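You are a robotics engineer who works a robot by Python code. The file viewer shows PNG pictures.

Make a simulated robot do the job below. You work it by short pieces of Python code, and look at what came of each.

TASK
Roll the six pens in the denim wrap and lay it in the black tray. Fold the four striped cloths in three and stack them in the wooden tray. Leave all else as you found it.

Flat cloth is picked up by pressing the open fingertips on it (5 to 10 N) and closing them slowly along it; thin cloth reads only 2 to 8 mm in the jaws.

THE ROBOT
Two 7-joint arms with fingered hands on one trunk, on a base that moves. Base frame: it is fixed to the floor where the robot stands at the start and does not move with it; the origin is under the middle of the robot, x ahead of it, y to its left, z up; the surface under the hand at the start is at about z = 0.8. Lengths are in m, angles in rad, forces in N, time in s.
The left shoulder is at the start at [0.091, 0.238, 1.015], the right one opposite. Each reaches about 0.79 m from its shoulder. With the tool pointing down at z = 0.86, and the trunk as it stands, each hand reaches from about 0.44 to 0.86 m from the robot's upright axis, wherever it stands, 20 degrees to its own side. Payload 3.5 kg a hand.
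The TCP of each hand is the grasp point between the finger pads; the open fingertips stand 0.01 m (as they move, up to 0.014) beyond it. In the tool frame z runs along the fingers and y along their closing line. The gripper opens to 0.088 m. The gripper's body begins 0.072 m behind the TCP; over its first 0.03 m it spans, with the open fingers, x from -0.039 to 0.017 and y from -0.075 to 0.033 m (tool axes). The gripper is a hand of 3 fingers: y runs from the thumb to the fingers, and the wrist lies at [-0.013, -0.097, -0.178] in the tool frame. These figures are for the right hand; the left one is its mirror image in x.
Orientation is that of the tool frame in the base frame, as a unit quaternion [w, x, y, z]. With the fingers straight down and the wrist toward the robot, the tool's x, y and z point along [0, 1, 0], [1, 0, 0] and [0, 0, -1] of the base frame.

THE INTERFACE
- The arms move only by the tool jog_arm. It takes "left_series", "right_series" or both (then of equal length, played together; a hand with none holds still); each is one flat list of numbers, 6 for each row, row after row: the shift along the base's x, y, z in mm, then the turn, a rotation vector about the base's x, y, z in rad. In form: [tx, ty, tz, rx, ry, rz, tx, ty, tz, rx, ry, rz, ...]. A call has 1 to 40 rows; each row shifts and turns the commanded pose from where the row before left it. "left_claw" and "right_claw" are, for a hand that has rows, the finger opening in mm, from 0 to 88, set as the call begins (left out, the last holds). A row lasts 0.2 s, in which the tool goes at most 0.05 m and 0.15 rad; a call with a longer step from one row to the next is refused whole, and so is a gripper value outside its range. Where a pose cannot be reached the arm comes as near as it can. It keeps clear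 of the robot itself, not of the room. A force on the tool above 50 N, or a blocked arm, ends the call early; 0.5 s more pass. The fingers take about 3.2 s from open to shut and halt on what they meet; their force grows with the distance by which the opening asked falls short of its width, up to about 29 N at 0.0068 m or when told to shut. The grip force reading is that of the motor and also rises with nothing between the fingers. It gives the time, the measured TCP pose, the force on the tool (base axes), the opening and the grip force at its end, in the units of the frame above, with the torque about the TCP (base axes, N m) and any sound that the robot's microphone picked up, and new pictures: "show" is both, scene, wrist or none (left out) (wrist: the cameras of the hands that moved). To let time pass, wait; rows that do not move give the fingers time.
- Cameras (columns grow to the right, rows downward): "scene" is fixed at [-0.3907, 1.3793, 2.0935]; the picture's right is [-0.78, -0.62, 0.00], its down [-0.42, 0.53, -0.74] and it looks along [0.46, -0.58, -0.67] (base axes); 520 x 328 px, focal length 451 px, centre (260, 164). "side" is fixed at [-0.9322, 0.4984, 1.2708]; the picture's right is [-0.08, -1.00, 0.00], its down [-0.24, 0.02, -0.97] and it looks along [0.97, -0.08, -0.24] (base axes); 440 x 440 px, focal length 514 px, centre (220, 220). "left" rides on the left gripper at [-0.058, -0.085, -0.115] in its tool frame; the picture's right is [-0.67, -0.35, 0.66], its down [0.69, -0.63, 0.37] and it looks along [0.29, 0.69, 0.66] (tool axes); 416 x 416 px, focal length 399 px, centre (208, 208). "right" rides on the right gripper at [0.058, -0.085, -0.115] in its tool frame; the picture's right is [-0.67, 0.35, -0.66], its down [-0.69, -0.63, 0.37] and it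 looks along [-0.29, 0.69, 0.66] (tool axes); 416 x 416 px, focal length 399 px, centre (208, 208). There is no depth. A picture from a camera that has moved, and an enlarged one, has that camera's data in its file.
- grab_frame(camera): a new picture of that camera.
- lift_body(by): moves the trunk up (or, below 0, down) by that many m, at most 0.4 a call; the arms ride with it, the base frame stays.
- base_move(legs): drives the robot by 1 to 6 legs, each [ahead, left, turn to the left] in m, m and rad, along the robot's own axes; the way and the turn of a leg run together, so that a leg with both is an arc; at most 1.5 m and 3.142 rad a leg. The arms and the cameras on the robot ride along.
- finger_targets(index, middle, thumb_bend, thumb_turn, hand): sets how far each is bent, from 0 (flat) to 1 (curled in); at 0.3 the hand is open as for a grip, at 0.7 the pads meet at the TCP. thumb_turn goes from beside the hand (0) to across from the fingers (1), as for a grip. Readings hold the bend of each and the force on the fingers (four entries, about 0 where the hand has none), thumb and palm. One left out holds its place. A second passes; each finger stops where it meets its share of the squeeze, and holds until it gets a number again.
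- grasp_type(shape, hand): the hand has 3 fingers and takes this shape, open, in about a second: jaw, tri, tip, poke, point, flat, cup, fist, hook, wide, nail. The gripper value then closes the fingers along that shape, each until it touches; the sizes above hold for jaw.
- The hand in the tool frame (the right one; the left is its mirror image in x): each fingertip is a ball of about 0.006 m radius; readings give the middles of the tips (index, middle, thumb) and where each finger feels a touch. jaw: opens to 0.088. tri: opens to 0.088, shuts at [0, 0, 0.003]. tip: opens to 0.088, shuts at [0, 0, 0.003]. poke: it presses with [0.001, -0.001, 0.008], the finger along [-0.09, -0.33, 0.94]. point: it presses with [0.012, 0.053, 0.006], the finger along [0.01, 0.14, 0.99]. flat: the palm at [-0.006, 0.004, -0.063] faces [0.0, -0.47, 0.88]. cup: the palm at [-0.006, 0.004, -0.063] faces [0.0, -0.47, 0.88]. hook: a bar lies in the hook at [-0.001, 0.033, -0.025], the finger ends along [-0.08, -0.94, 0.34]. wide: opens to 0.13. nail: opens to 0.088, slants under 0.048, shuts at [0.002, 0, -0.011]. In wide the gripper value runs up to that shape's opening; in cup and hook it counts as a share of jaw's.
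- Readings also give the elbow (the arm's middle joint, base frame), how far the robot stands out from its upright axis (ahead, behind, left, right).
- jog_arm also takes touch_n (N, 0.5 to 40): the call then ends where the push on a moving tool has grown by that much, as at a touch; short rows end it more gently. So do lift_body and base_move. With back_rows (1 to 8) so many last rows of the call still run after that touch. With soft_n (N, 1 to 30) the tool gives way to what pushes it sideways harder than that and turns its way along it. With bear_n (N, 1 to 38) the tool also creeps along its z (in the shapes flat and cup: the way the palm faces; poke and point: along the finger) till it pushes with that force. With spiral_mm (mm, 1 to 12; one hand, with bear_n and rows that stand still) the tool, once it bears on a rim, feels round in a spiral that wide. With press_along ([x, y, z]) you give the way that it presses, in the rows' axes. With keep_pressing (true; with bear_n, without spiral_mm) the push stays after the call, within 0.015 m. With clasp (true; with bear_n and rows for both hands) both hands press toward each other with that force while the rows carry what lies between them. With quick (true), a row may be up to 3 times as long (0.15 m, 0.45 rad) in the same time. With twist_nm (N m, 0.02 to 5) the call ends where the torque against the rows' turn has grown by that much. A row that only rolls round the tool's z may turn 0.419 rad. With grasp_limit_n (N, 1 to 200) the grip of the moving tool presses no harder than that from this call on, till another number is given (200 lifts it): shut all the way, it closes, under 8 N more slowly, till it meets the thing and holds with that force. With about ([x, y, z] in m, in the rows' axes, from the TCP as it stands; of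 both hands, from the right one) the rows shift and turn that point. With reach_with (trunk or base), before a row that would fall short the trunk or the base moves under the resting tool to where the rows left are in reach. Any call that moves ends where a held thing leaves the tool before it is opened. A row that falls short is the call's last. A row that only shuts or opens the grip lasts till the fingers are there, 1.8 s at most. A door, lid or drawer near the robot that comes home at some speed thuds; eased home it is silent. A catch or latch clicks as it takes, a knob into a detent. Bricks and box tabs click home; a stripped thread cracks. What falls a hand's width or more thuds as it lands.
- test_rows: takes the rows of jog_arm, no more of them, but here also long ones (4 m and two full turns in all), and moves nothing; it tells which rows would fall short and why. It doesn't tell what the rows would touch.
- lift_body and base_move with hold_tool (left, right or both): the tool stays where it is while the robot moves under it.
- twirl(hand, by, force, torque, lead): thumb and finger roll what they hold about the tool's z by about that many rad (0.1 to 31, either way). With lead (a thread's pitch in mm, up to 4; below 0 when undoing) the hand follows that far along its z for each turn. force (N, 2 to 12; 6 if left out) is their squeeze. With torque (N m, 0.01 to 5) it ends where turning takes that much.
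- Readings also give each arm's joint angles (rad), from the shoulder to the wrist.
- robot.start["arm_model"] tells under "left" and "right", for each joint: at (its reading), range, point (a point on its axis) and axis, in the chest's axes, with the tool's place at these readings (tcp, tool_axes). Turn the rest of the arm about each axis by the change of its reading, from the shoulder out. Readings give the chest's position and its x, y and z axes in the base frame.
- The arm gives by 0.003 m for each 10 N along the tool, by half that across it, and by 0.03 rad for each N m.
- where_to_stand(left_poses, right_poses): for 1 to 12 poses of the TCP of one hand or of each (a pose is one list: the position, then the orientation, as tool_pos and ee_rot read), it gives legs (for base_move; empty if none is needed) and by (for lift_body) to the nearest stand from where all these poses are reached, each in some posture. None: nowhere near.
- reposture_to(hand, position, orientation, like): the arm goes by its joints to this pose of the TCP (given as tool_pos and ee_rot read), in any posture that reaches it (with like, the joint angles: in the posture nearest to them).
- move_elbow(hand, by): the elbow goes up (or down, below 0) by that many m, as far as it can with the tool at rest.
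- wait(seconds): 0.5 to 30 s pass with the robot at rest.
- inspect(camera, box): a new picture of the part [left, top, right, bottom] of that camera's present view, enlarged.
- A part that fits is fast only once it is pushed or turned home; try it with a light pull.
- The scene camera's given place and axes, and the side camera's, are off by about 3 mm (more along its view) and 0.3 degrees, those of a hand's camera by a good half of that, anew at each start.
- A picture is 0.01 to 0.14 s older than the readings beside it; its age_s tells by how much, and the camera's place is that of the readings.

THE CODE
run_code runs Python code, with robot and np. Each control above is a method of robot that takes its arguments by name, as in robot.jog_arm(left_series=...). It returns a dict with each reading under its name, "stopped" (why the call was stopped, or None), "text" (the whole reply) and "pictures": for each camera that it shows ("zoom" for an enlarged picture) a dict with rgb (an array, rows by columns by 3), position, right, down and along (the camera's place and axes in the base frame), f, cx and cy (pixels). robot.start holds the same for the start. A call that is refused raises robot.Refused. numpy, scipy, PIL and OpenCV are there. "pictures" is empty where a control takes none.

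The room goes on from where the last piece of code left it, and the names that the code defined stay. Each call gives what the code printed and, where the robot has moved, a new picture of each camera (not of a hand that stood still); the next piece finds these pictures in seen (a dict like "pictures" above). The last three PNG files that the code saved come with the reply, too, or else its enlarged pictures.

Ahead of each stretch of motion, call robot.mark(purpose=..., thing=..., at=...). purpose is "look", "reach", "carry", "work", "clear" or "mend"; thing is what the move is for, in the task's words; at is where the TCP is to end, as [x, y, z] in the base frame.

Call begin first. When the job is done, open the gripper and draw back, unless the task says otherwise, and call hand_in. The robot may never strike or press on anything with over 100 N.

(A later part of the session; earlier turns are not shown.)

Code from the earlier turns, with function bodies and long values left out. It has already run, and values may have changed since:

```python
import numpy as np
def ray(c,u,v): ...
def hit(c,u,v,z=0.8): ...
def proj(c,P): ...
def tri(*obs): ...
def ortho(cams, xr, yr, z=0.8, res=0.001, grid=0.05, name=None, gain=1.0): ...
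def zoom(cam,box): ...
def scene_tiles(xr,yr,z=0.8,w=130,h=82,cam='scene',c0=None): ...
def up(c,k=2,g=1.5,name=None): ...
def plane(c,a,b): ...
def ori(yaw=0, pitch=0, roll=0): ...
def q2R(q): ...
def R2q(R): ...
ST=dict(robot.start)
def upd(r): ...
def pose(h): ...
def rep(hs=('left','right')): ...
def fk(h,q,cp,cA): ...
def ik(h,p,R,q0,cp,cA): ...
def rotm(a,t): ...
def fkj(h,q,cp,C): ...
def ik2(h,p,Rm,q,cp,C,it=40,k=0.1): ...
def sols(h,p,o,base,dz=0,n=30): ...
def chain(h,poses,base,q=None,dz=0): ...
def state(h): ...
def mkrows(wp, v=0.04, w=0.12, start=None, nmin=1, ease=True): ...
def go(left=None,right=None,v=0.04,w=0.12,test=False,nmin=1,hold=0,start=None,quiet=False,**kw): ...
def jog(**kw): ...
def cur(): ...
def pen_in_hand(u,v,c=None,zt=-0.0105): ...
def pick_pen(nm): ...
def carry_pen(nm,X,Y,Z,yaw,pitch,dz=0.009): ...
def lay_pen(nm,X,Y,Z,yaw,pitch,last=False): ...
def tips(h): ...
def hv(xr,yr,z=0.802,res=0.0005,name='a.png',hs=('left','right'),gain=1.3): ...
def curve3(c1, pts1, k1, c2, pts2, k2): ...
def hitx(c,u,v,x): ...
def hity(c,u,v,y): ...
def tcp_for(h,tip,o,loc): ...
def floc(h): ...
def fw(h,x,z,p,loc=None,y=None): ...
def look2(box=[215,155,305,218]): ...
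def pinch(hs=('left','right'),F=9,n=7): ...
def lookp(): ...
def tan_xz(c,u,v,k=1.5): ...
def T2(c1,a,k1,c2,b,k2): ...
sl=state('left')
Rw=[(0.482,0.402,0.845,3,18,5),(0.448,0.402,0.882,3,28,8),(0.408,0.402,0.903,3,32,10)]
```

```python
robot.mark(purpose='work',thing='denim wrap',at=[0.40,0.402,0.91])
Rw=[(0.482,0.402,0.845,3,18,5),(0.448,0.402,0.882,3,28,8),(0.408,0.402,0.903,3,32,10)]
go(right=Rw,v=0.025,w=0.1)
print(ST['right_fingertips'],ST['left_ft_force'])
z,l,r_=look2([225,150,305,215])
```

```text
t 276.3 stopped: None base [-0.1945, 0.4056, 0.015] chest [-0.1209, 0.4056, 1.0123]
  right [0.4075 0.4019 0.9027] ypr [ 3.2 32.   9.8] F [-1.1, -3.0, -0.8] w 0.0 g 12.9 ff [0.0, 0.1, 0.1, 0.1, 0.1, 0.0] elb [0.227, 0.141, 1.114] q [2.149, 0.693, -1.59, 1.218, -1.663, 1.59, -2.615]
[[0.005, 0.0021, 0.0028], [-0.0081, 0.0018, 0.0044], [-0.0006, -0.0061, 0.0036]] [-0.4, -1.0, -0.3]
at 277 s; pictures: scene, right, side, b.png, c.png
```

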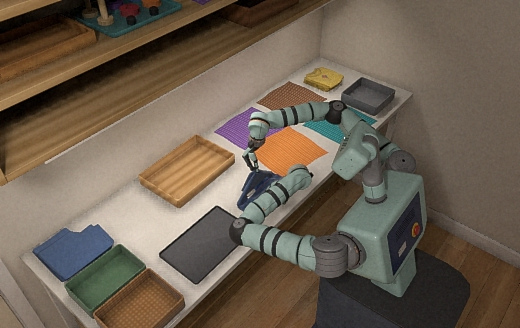

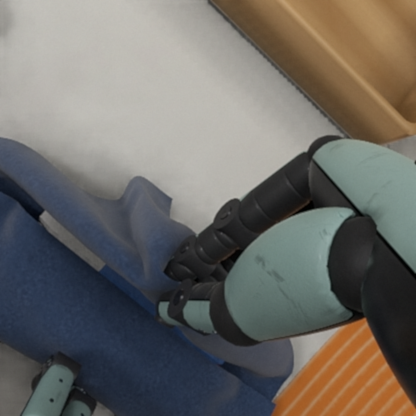

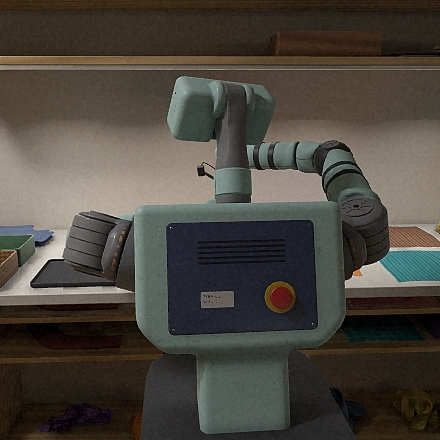

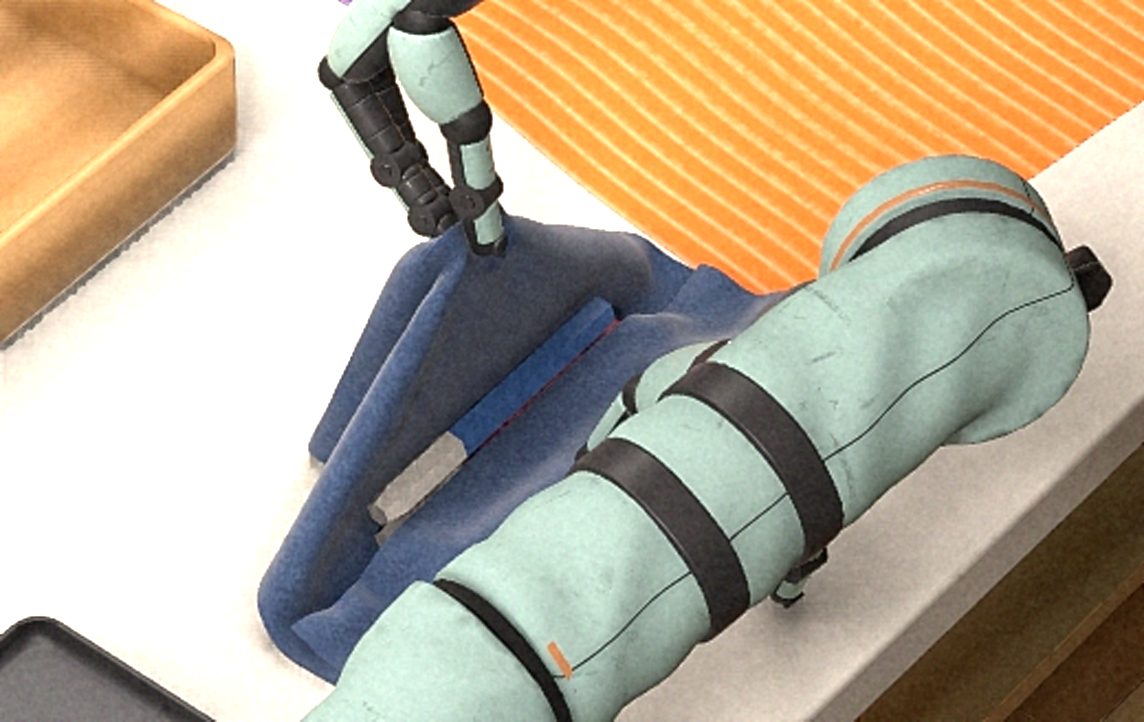

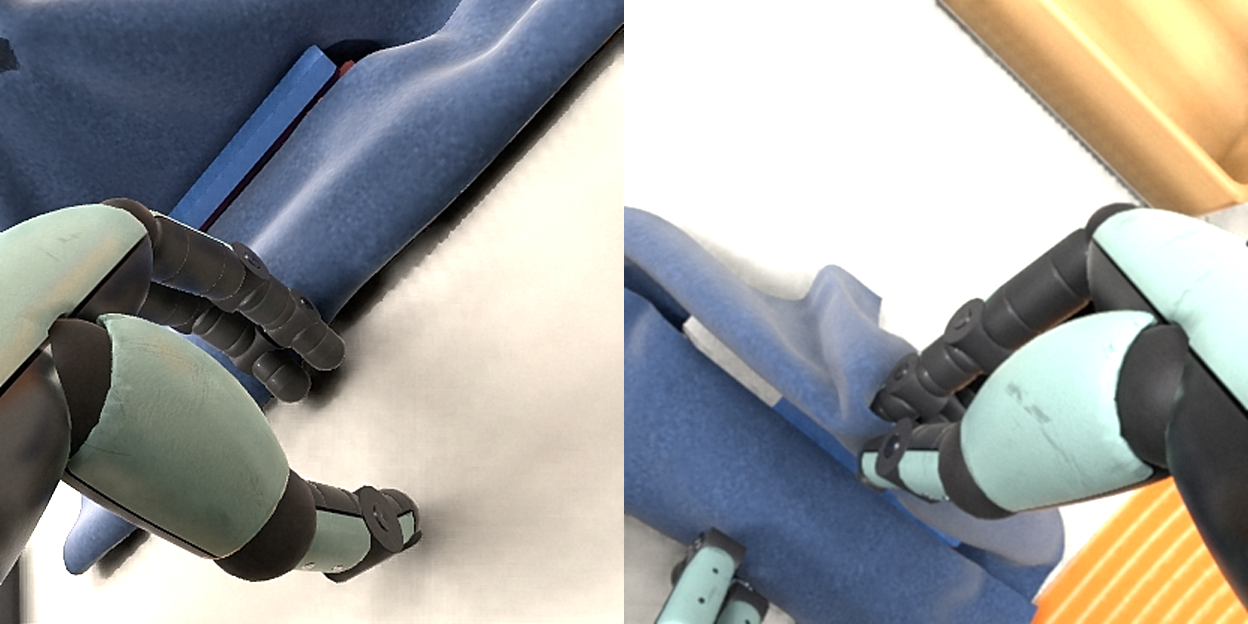

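```python
go(right=[(0.392,0.402,0.918,3,32,10)],v=0.006,w=0.1)
print(ST['right_fingertips'],ST['left_ft_force'])
z,l,r_=look2([225,150,305,215])
```

```text
t 278.5 stopped: None base [-0.1945, 0.4056, 0.015] chest [-0.1211, 0.4055, 1.0124]
  right [0.3926 0.4017 0.9175] ypr [ 2.7 31.8  9.8] F [1.1, -3.1, -1.7] w 0.0 g 13.5 ff [0.0, 0.0, 0.0, 0.1, 0.0, 0.1] elb [0.222, 0.132, 1.125] q [2.178, 0.73, -1.58, 1.297, -1.663, 1.606, -2.564]
[[0.005, 0.0021, 0.0028], [-0.0081, 0.0018, 0.0044], [-0.0006, -0.0061, 0.0036]] [-0.4, -0.9, -0.3]
at 279 s; pictures: scene, right, side, b.png, c.png
```

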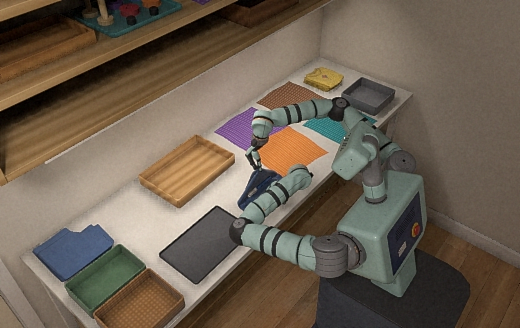

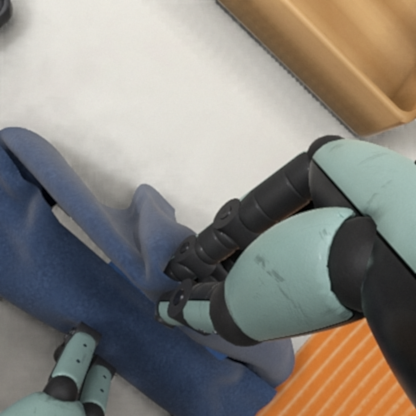

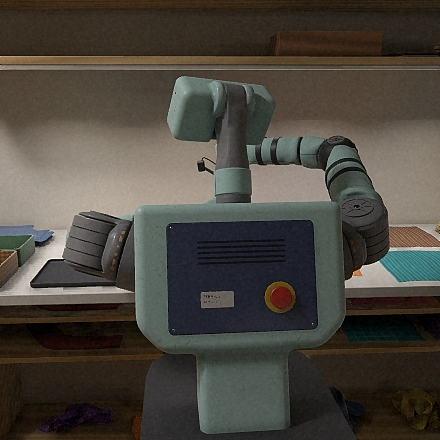

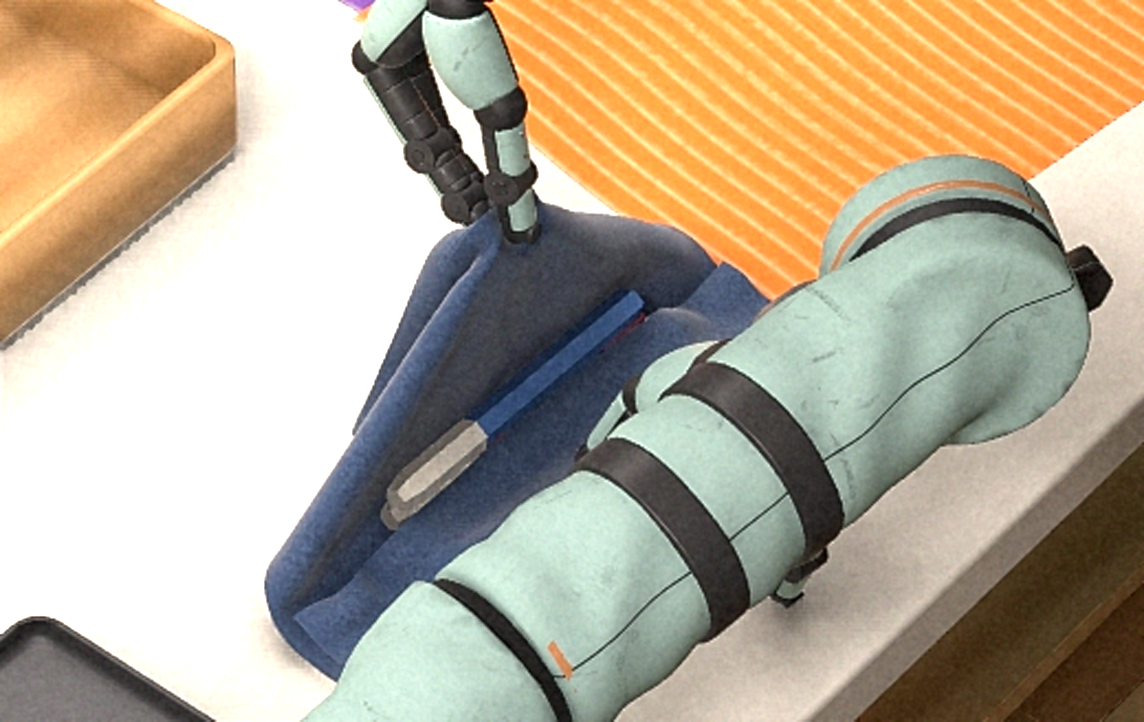

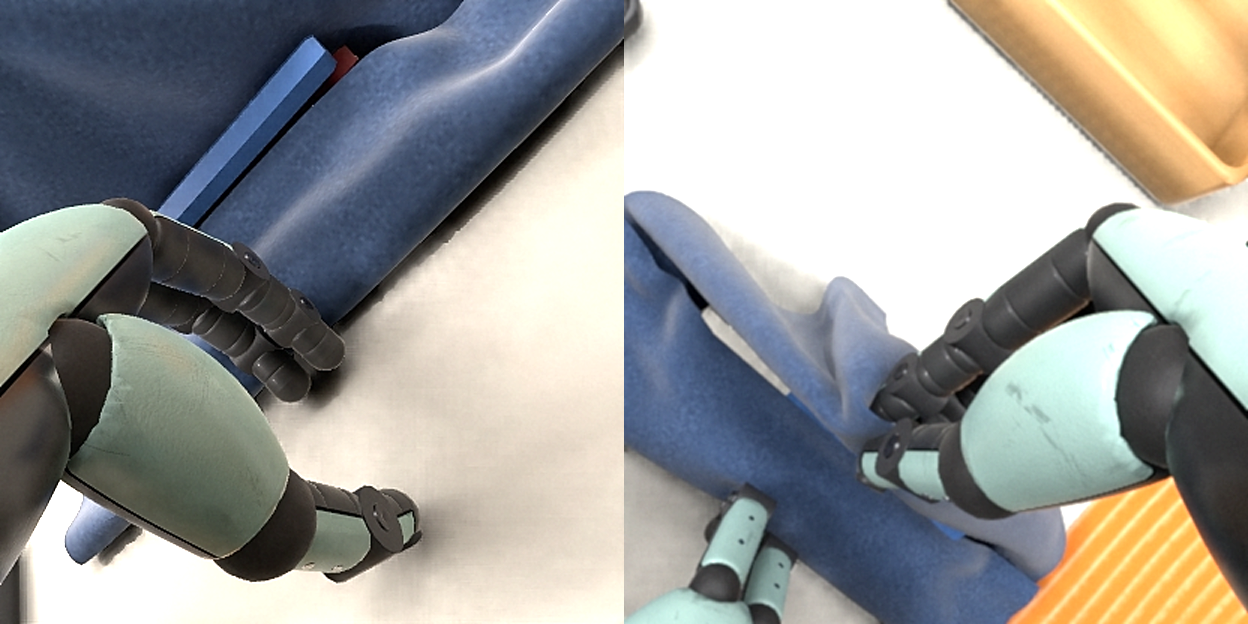

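```python
a=zoom('left',[130,0,330,200]); up(a,2.2,1.6,'a.png'); print(a['rgb'].shape)
print(tri([(l,322/1.5,52/1.5),(z,637/2.2,302/2.2)]) if False else '')
```

```text
(416, 416, 3)
at 279 s; pictures: a.png
```

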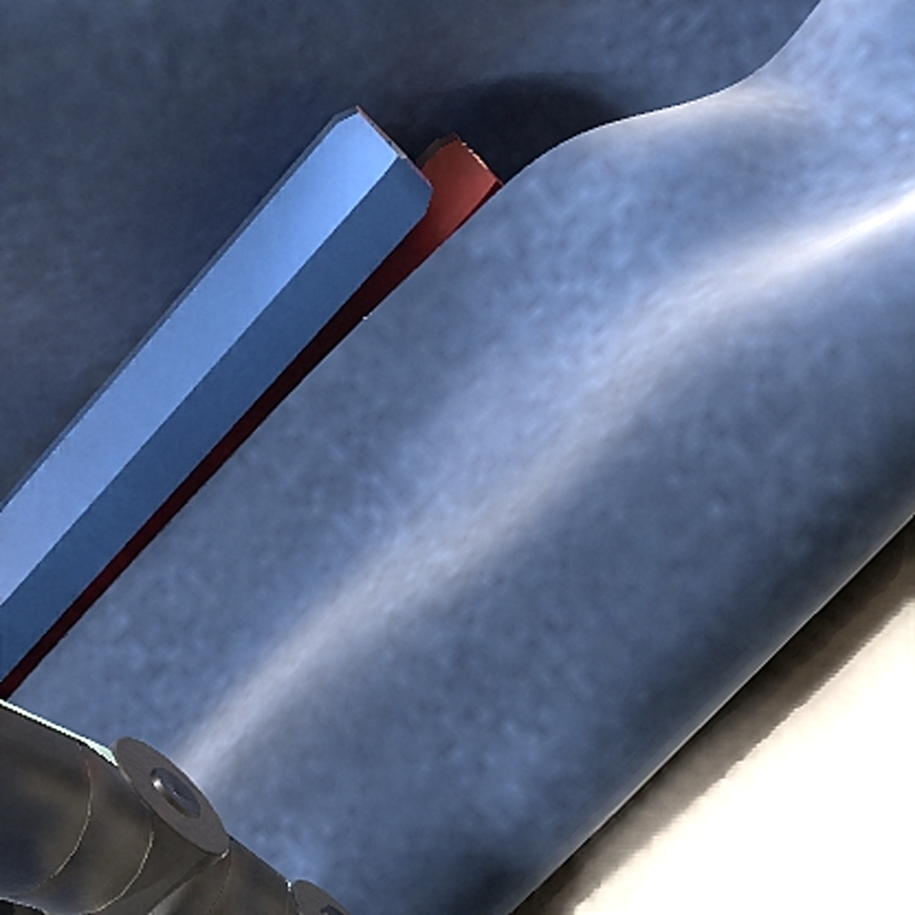

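```python
print(T2(a,(385,155),2.2,z,(637,302),2.2))
print(T2(a,(470,165),2.2,z,(643,315),2.2))
print(T2(r_,((690-624+20),318),1.5,z,(390,515),2.2))
for p in [(385,155),(470,165)]:
    print([np.round(hity(a,p[0]/2.2,p[1]/2.2,y),4) for y in (0.335,0.34,0.345)])
zz=zoom('scene',[245,170,285,205]);up(zz,2.0,2.2,'b.png')
```

```text
(array([0.3832, 0.3387, 0.8359]), 0.0009)
(array([0.3837, 0.3343, 0.8269]), 0.0)
(array([0.3865, 0.4672, 0.8291]), 0.0047)
[array([0.2045, 0.335 , 0.9384]), array([0.4146, 0.34  , 0.8168]), array([0.6248, 0.345 , 0.6951])]
[array([0.2652, 0.335 , 0.901 ]), array([-0.5366,  0.34  ,  1.4026]), array([-1.3385,  0.345 ,  1.9042])]
at 279 s; pictures: b.png
```

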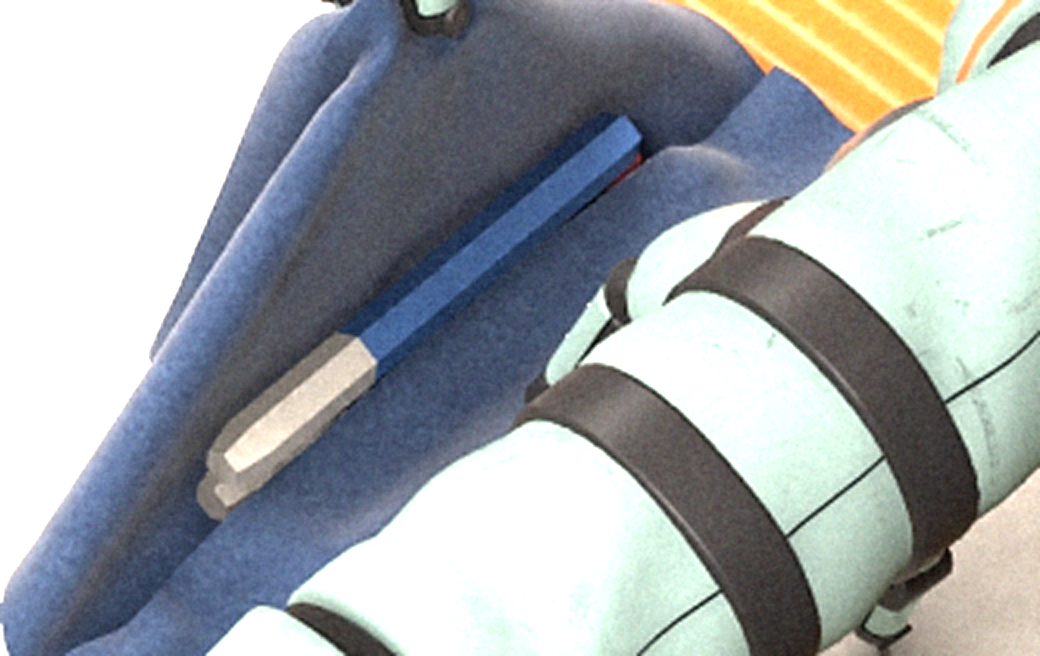

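```python
robot.mark(purpose='mend',thing='denim wrap',at=[0.47,0.402,0.852])
go(right=[(0.418,0.402,0.897,3,31,10),(0.448,0.402,0.875,3,29,9),(0.470,0.402,0.852,3,28,8)],v=0.02,w=0.1)
print(ST['right_fingertips'],ST['left_ft_force'])
z,l,r_=look2([235,160,295,215])
hv((0.29,0.50),(0.27,0.55),z=0.816)
```

```text
t 280.6 stopped: None base [-0.1945, 0.4056, 0.015] chest [-0.1209, 0.4057, 1.0124]
  right [0.4702 0.4023 0.8523] ypr [ 3.3 28.2  8.6] F [-0.1, -1.9, -0.1] w 0.0 g 13.0 ff [0.0, 0.0, 0.1, 0.0, 0.0, 0.1] elb [0.238, 0.186, 1.073] q [2.056, 0.515, -1.62, 0.864, -1.682, 1.517, -2.798]
[[0.005, 0.0021, 0.0028], [-0.0081, 0.0018, 0.0044], [-0.0006, -0.0061, 0.0036]] [-0.2, -0.9, -0.6]
at 281 s; pictures: scene, right, side, b.png, c.png, a.png
```

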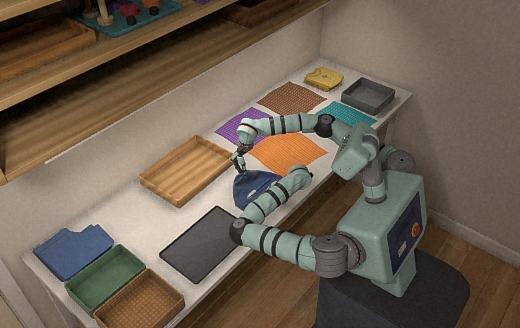

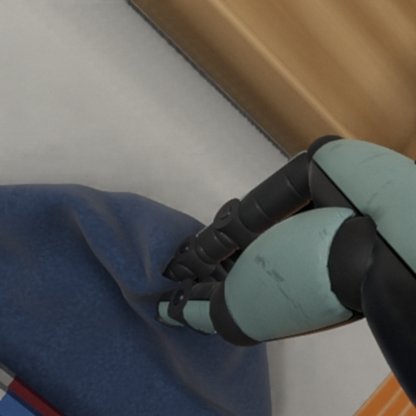

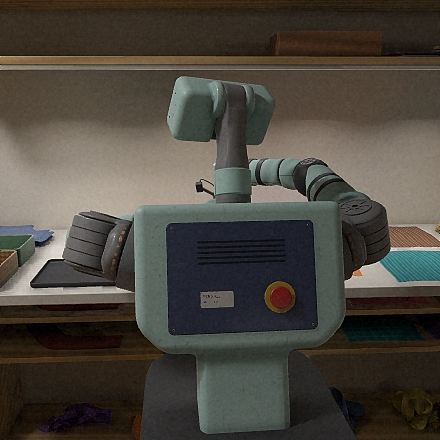

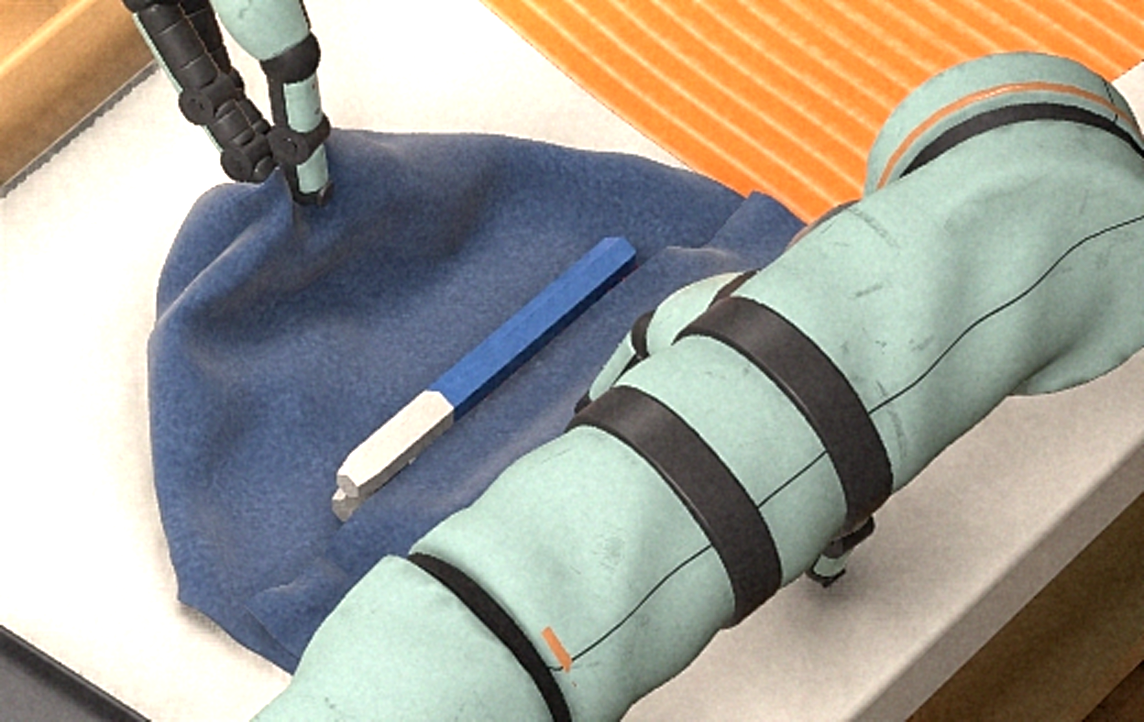

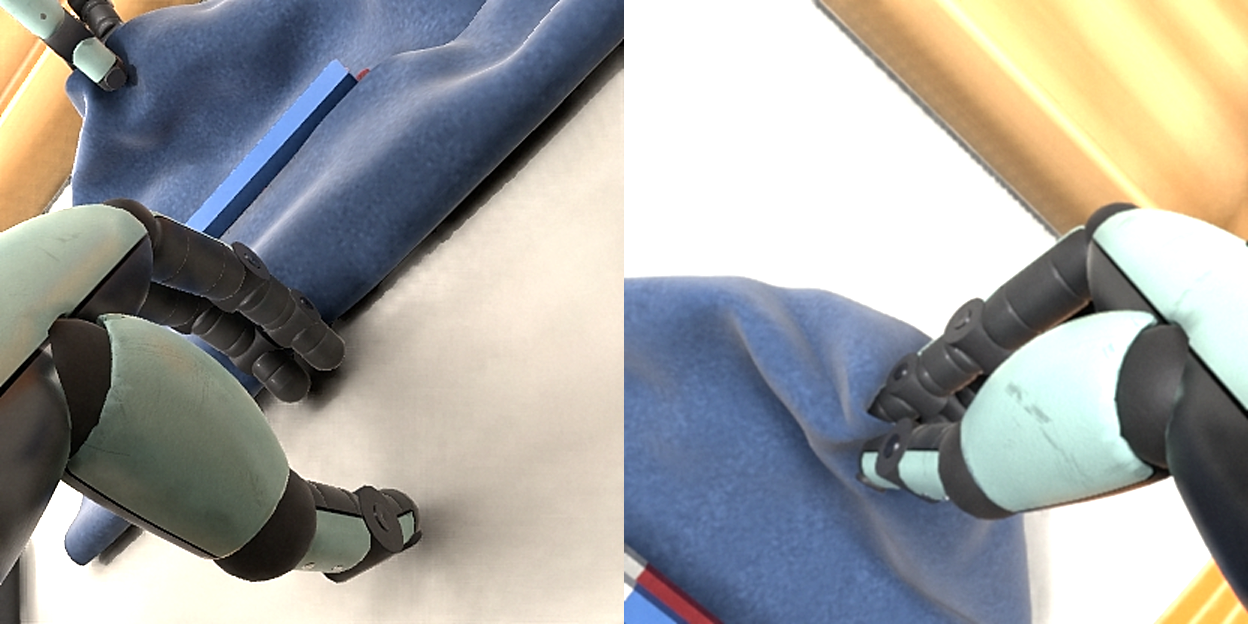

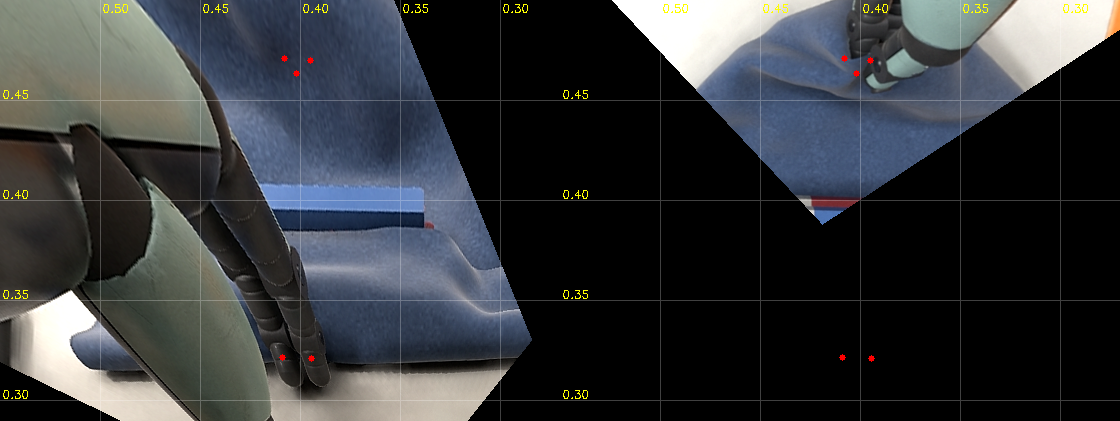

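```python
a=zoom('left',[130,0,330,200]); up(a,2.2,1.6,'a.png')
zz=zoom('scene',[245,170,285,205]);up(zz,2.0,2.0,'b.png')
b=zoom('right',[0,336,80,416]); up(b,1.5,2.0,'c.png')
```

```text
at 281 s; pictures: a.png, b.png, c.png
```

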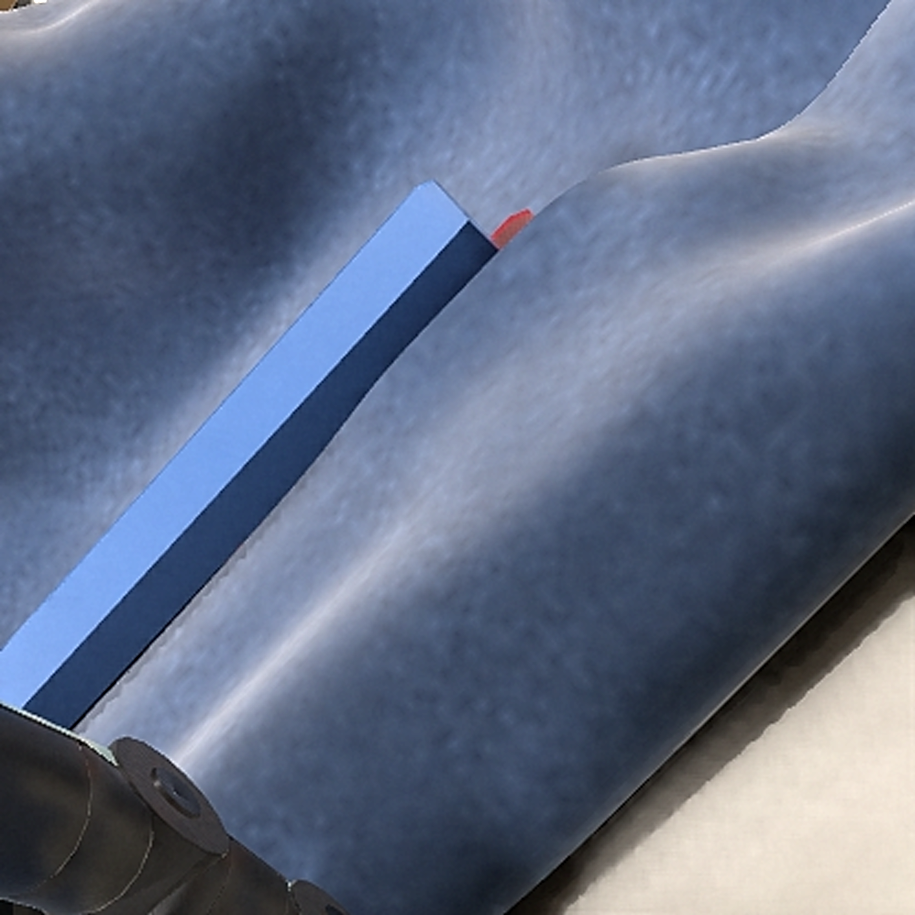

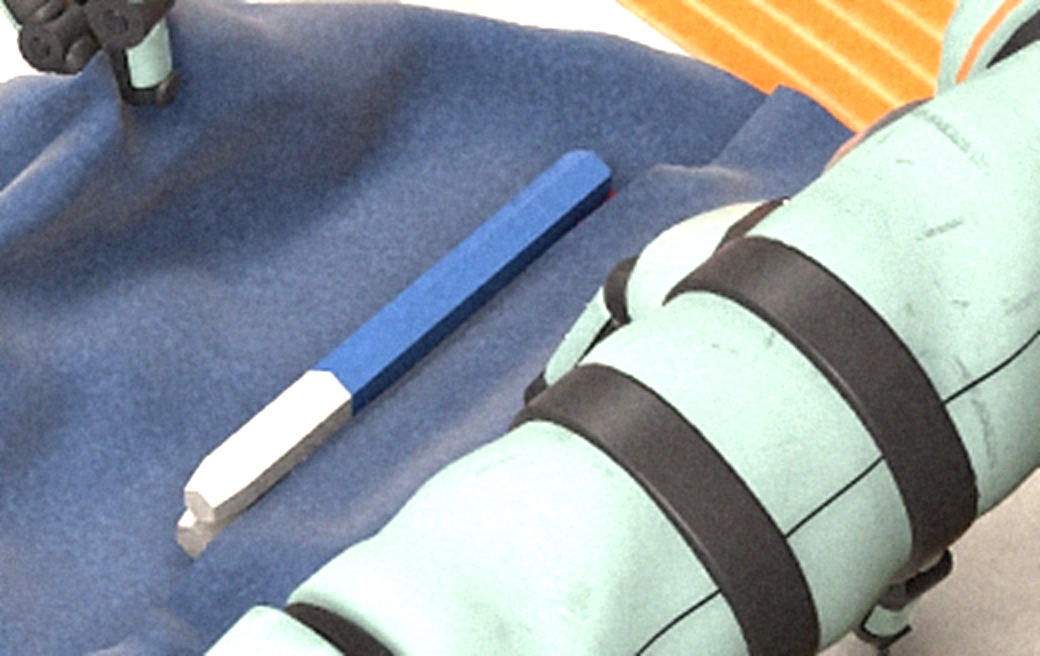

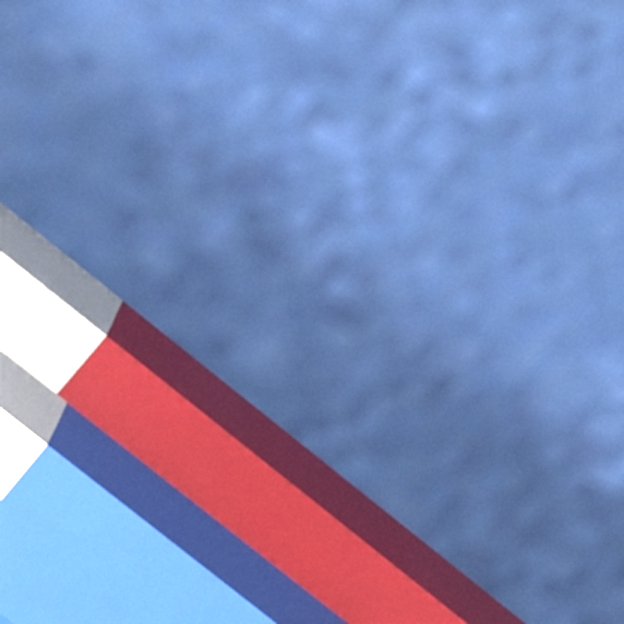

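```python
print('blue end, rear-top edge',T2(a,(469,220),2.2,zz,(611,175),2.0))
print('blue end, top edge',T2(a,(435,182),2.2,zz,(593,152),2.0))
print('blue ring front edge',T2(b,(50,445),1.5,zz,(316,370),2.0))
for zq in (0.81,0.815,0.82,0.825):
    print(zq,'red',hit(b,107/1.5,336/1.5,zq).round(4),hit(b,123/1.5,301/1.5,zq).round(4),'blue',hit(b,50/1.5,445/1.5,zq).round(4),hit(b,67/1.5,403/1.5,zq).round(4))
print(tips('left').round(4), ST['left_fingertips'])
print(a['position'],b['position'])
```

```text
blue end, rear-top edge (array([0.3886, 0.3378, 0.8203]), 0.0007)
blue end, top edge (array([0.3938, 0.3375, 0.8234]), 0.001)
blue ring front edge (array([0.3986, 0.4248, 0.8251]), 0.001)
0.81 red [0.399  0.4241 0.81  ] [0.4007 0.4247 0.81  ] blue [0.3933 0.4225 0.81  ] [0.3953 0.4233 0.81  ]
0.815 red [0.4004 0.4245 0.815 ] [0.4021 0.4251 0.815 ] blue [0.3948 0.423  0.815 ] [0.3968 0.4238 0.815 ]
0.82 red [0.4017 0.4249 0.82  ] [0.4034 0.4255 0.82  ] blue [0.3964 0.4235 0.82  ] [0.3983 0.4242 0.82  ]
0.825 red [0.4031 0.4254 0.825 ] [0.4048 0.4259 0.825 ] blue [0.3979 0.424  0.825 ] [0.3998 0.4247 0.825 ]
[[0.3207 0.3941 0.8092]
 [0.3212 0.4089 0.8092]
 [0.2698 0.3964 0.8114]] [[-0.0051, 0.0248, 0.003], [0.0097, 0.026, 0.003], [-0.0004, -0.026, 0.0027]]
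[0.217  0.3355 0.9312] [0.4522 0.4408 1.0009]
at 281 s; pictures: none, as the robot has not moved
```

```python
robot.mark(purpose='mend',thing='pens',at=[0.369,0.402,0.8265])
Lw=[(0.294,0.399,0.830,2.7,0,0),(0.318,0.401,0.842,2.7,-3,0),(0.346,0.402,0.835,2.7,-4.5,0),(0.353,0.402,0.8275,2.7,-4.5,0),(0.369,0.402,0.8265,2.7,-4.5,0)]
Rw=[(0.476,0.402,0.844,3,29,8),(0.482,0.402,0.835,3,31,8),(0.486,0.402,0.829,3,32,8),(0.486,0.402,0.828,3,32,8),(0.486,0.402,0.828,3,32,8)]
r=go(left=Lw,right=Rw,v=0.012,test=True)
if 'short' not in r['text'] or 'No row' in r['text'] or 'no row' in r['text']:
    go(left=Lw,right=Rw,v=0.012,left_claw=28)
    print(tips('left').round(4))
    z,l,r_=look2([235,160,295,215])
```

```text
10 rows: every row is in reach
left fingertips at the last pose, as now bent (base frame): [[0.395, 0.398, 0.825], [0.395, 0.413, 0.825], [0.344, 0.4, 0.821]]
right fingertips at the last pose, as now bent (base frame): [[0.486, 0.407, 0.825], [0.485, 0.394, 0.822], [0.478, 0.401, 0.829]]
t 283.5 stopped: None base [-0.1945, 0.4056, 0.015] chest [-0.121, 0.4058, 1.013]
  left [0.3696 0.402  0.8263] ypr [ 3.  -4.2 -0.1] F [-0.3, -1.3, -1.8] w 0.0266 g 0.2 ff [0.0, 0.0, 0.0, 0.0, 0.0, 0.1] elb [0.221, 0.687, 0.933] q [1.531, 0.529, -1.004, 1.866, 1.398, -2.234, 2.222]
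  right [0.4838 0.4021 0.8292] ypr [ 2.4 31.3  7.5] F [-0.6, -2.9, 0.6] w 0.0 g 13.3 ff [0.1, 0.0, 0.0, 0.0, 0.0, 0.1] elb [0.237, 0.227, 1.047] q [2.012, 0.358, -1.644, 0.552, -1.653, 1.604, -2.991]
[[0.39   0.398  0.8237]
 [0.3899 0.4131 0.8235]
 [0.3499 0.4013 0.8219]]
at 284 s; pictures: scene, right, left, side, b.png, c.png
```

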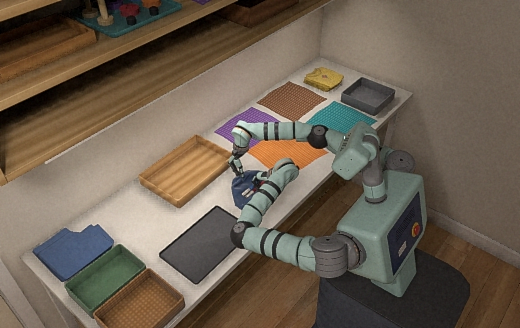

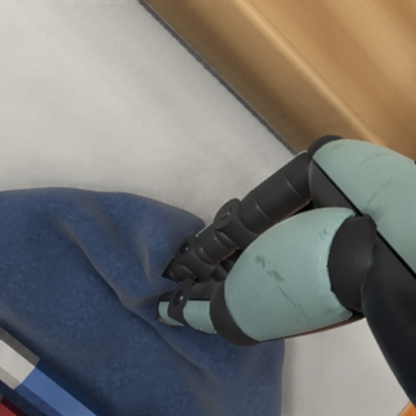

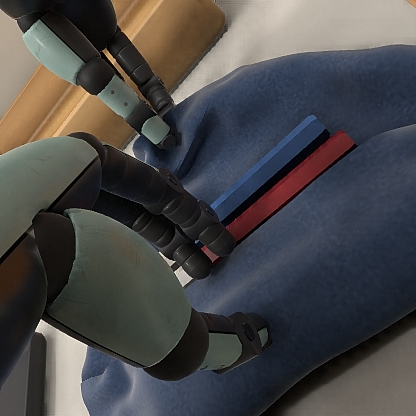

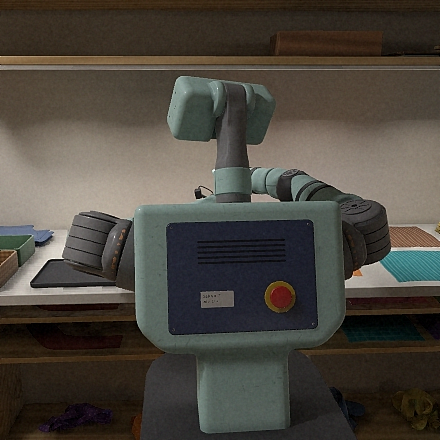

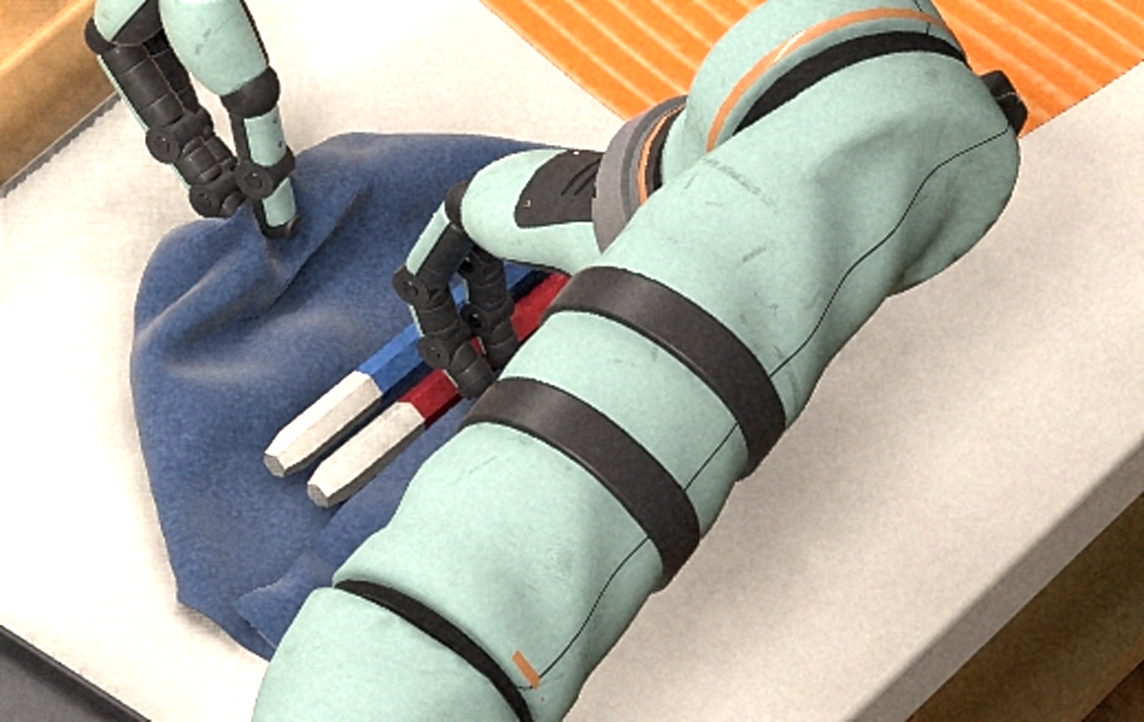

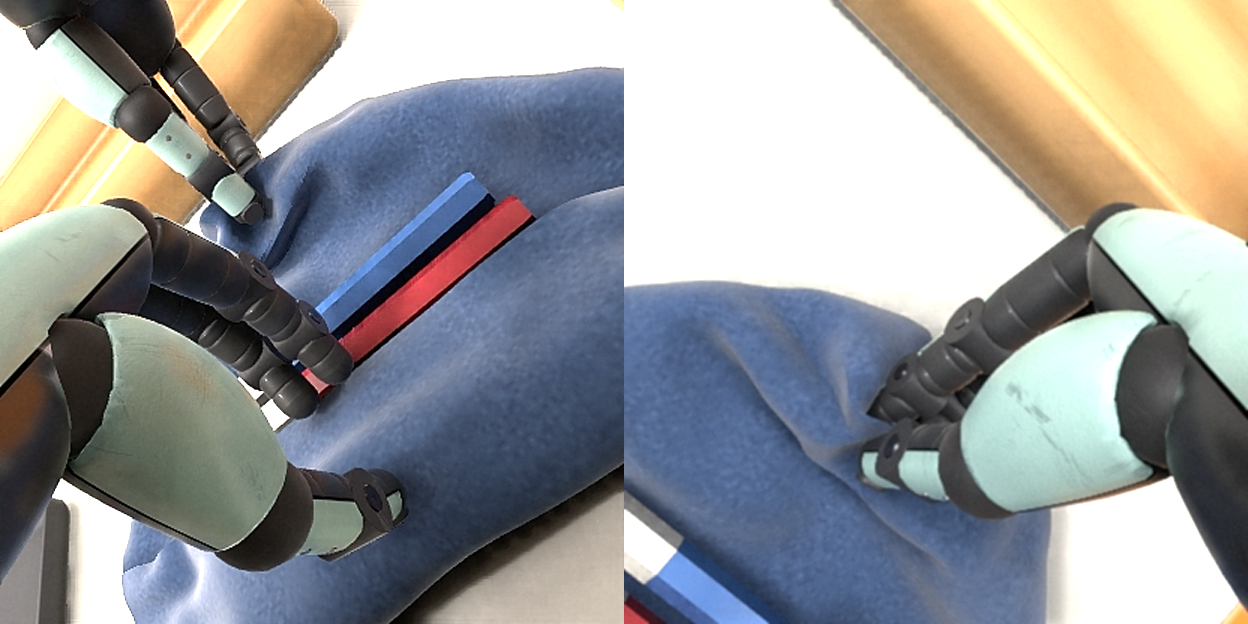

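```python
hv((0.29,0.50),(0.27,0.55),z=0.812,res=0.0004,hs=('left',),gain=1.6)
b=robot.grab_frame(camera='right')['pictures']['right']
ortho(b,(0.37,0.47),(0.36,0.48),z=0.812,res=0.0003,name='c.png',gain=1.5)
print(ST['left_fingertips'])
```

```text
[[-0.0051, 0.0199, 0.0041], [0.01, 0.0206, 0.0043], [0.0003, -0.02, 0.0029]]
at 284 s; pictures: a.png, c.png
```

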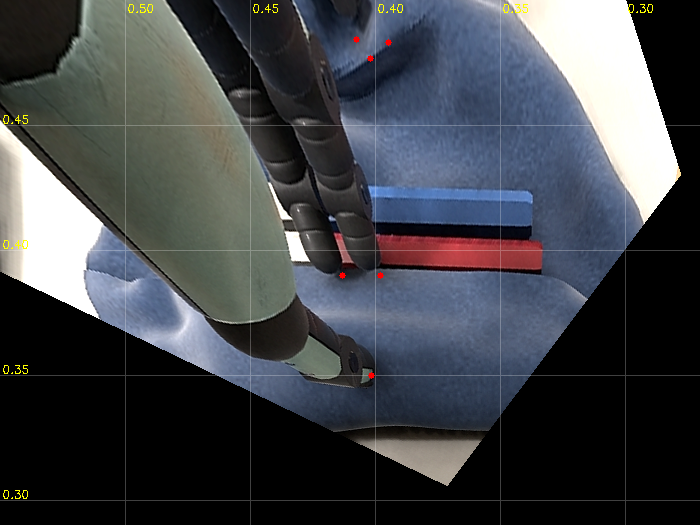

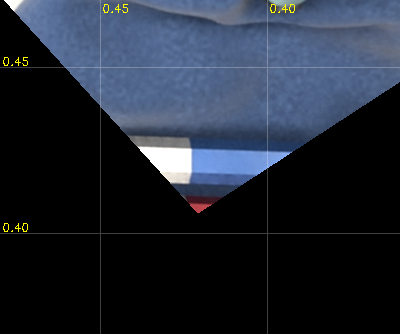

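```python
robot.mark(purpose='work',thing='denim wrap',at=[0.404,0.402,0.8255])
go(left=[(0.3705,0.402,0.8262,2.7,-7.5,0)],v=0.01,w=0.03,hold=3,bear_n=3)
p=pose('left')[0]; print(tips('left').round(4))
go(left=[(p[0]+0.034,0.4025,p[2],2.7,-7.5,0)],v=0.005,hold=1)
print(tips('left').round(4))
z,l,r_=look2([235,160,295,215])
hv((0.29,0.50),(0.27,0.55),z=0.812,res=0.0004,hs=('left',),gain=1.6)
```

```text
t 285.2 stopped: None base [-0.1945, 0.4056, 0.015] chest [-0.1211, 0.4058, 1.0129]
  left [0.3715 0.402  0.8242] ypr [ 2.5 -7.3 -0.2] F [-0.3, -1.2, 2.3] w 0.0278 g 0.1 ff [0.0, 0.0, 0.1, 0.1, 0.0, 0.1] elb [0.219, 0.688, 0.929] q [1.515, 0.531, -1.019, 1.888, 1.323, -2.222, 2.22]
[[0.392  0.3978 0.8227]
 [0.392  0.4129 0.8225]
 [0.3511 0.4014 0.8191]]
t 287.3 stopped: None base [-0.1945, 0.4056, 0.015] chest [-0.1211, 0.4057, 1.013]
  left [0.4049 0.4028 0.8231] ypr [ 2.6 -7.9 -0.2] F [-1.3, -1.3, -1.6] w 0.0278 g 0.1 ff [0.1, 0.0, 0.0, 0.0, 0.0, 0.0] elb [0.22, 0.685, 0.93] q [1.52, 0.522, -1.004, 1.77, 1.223, -2.082, 2.066]
[[0.4254 0.3986 0.8218]
 [0.4254 0.4137 0.8217]
 [0.3852 0.4022 0.8186]]
at 287 s; pictures: scene, left, side, b.png, c.png, a.png
```

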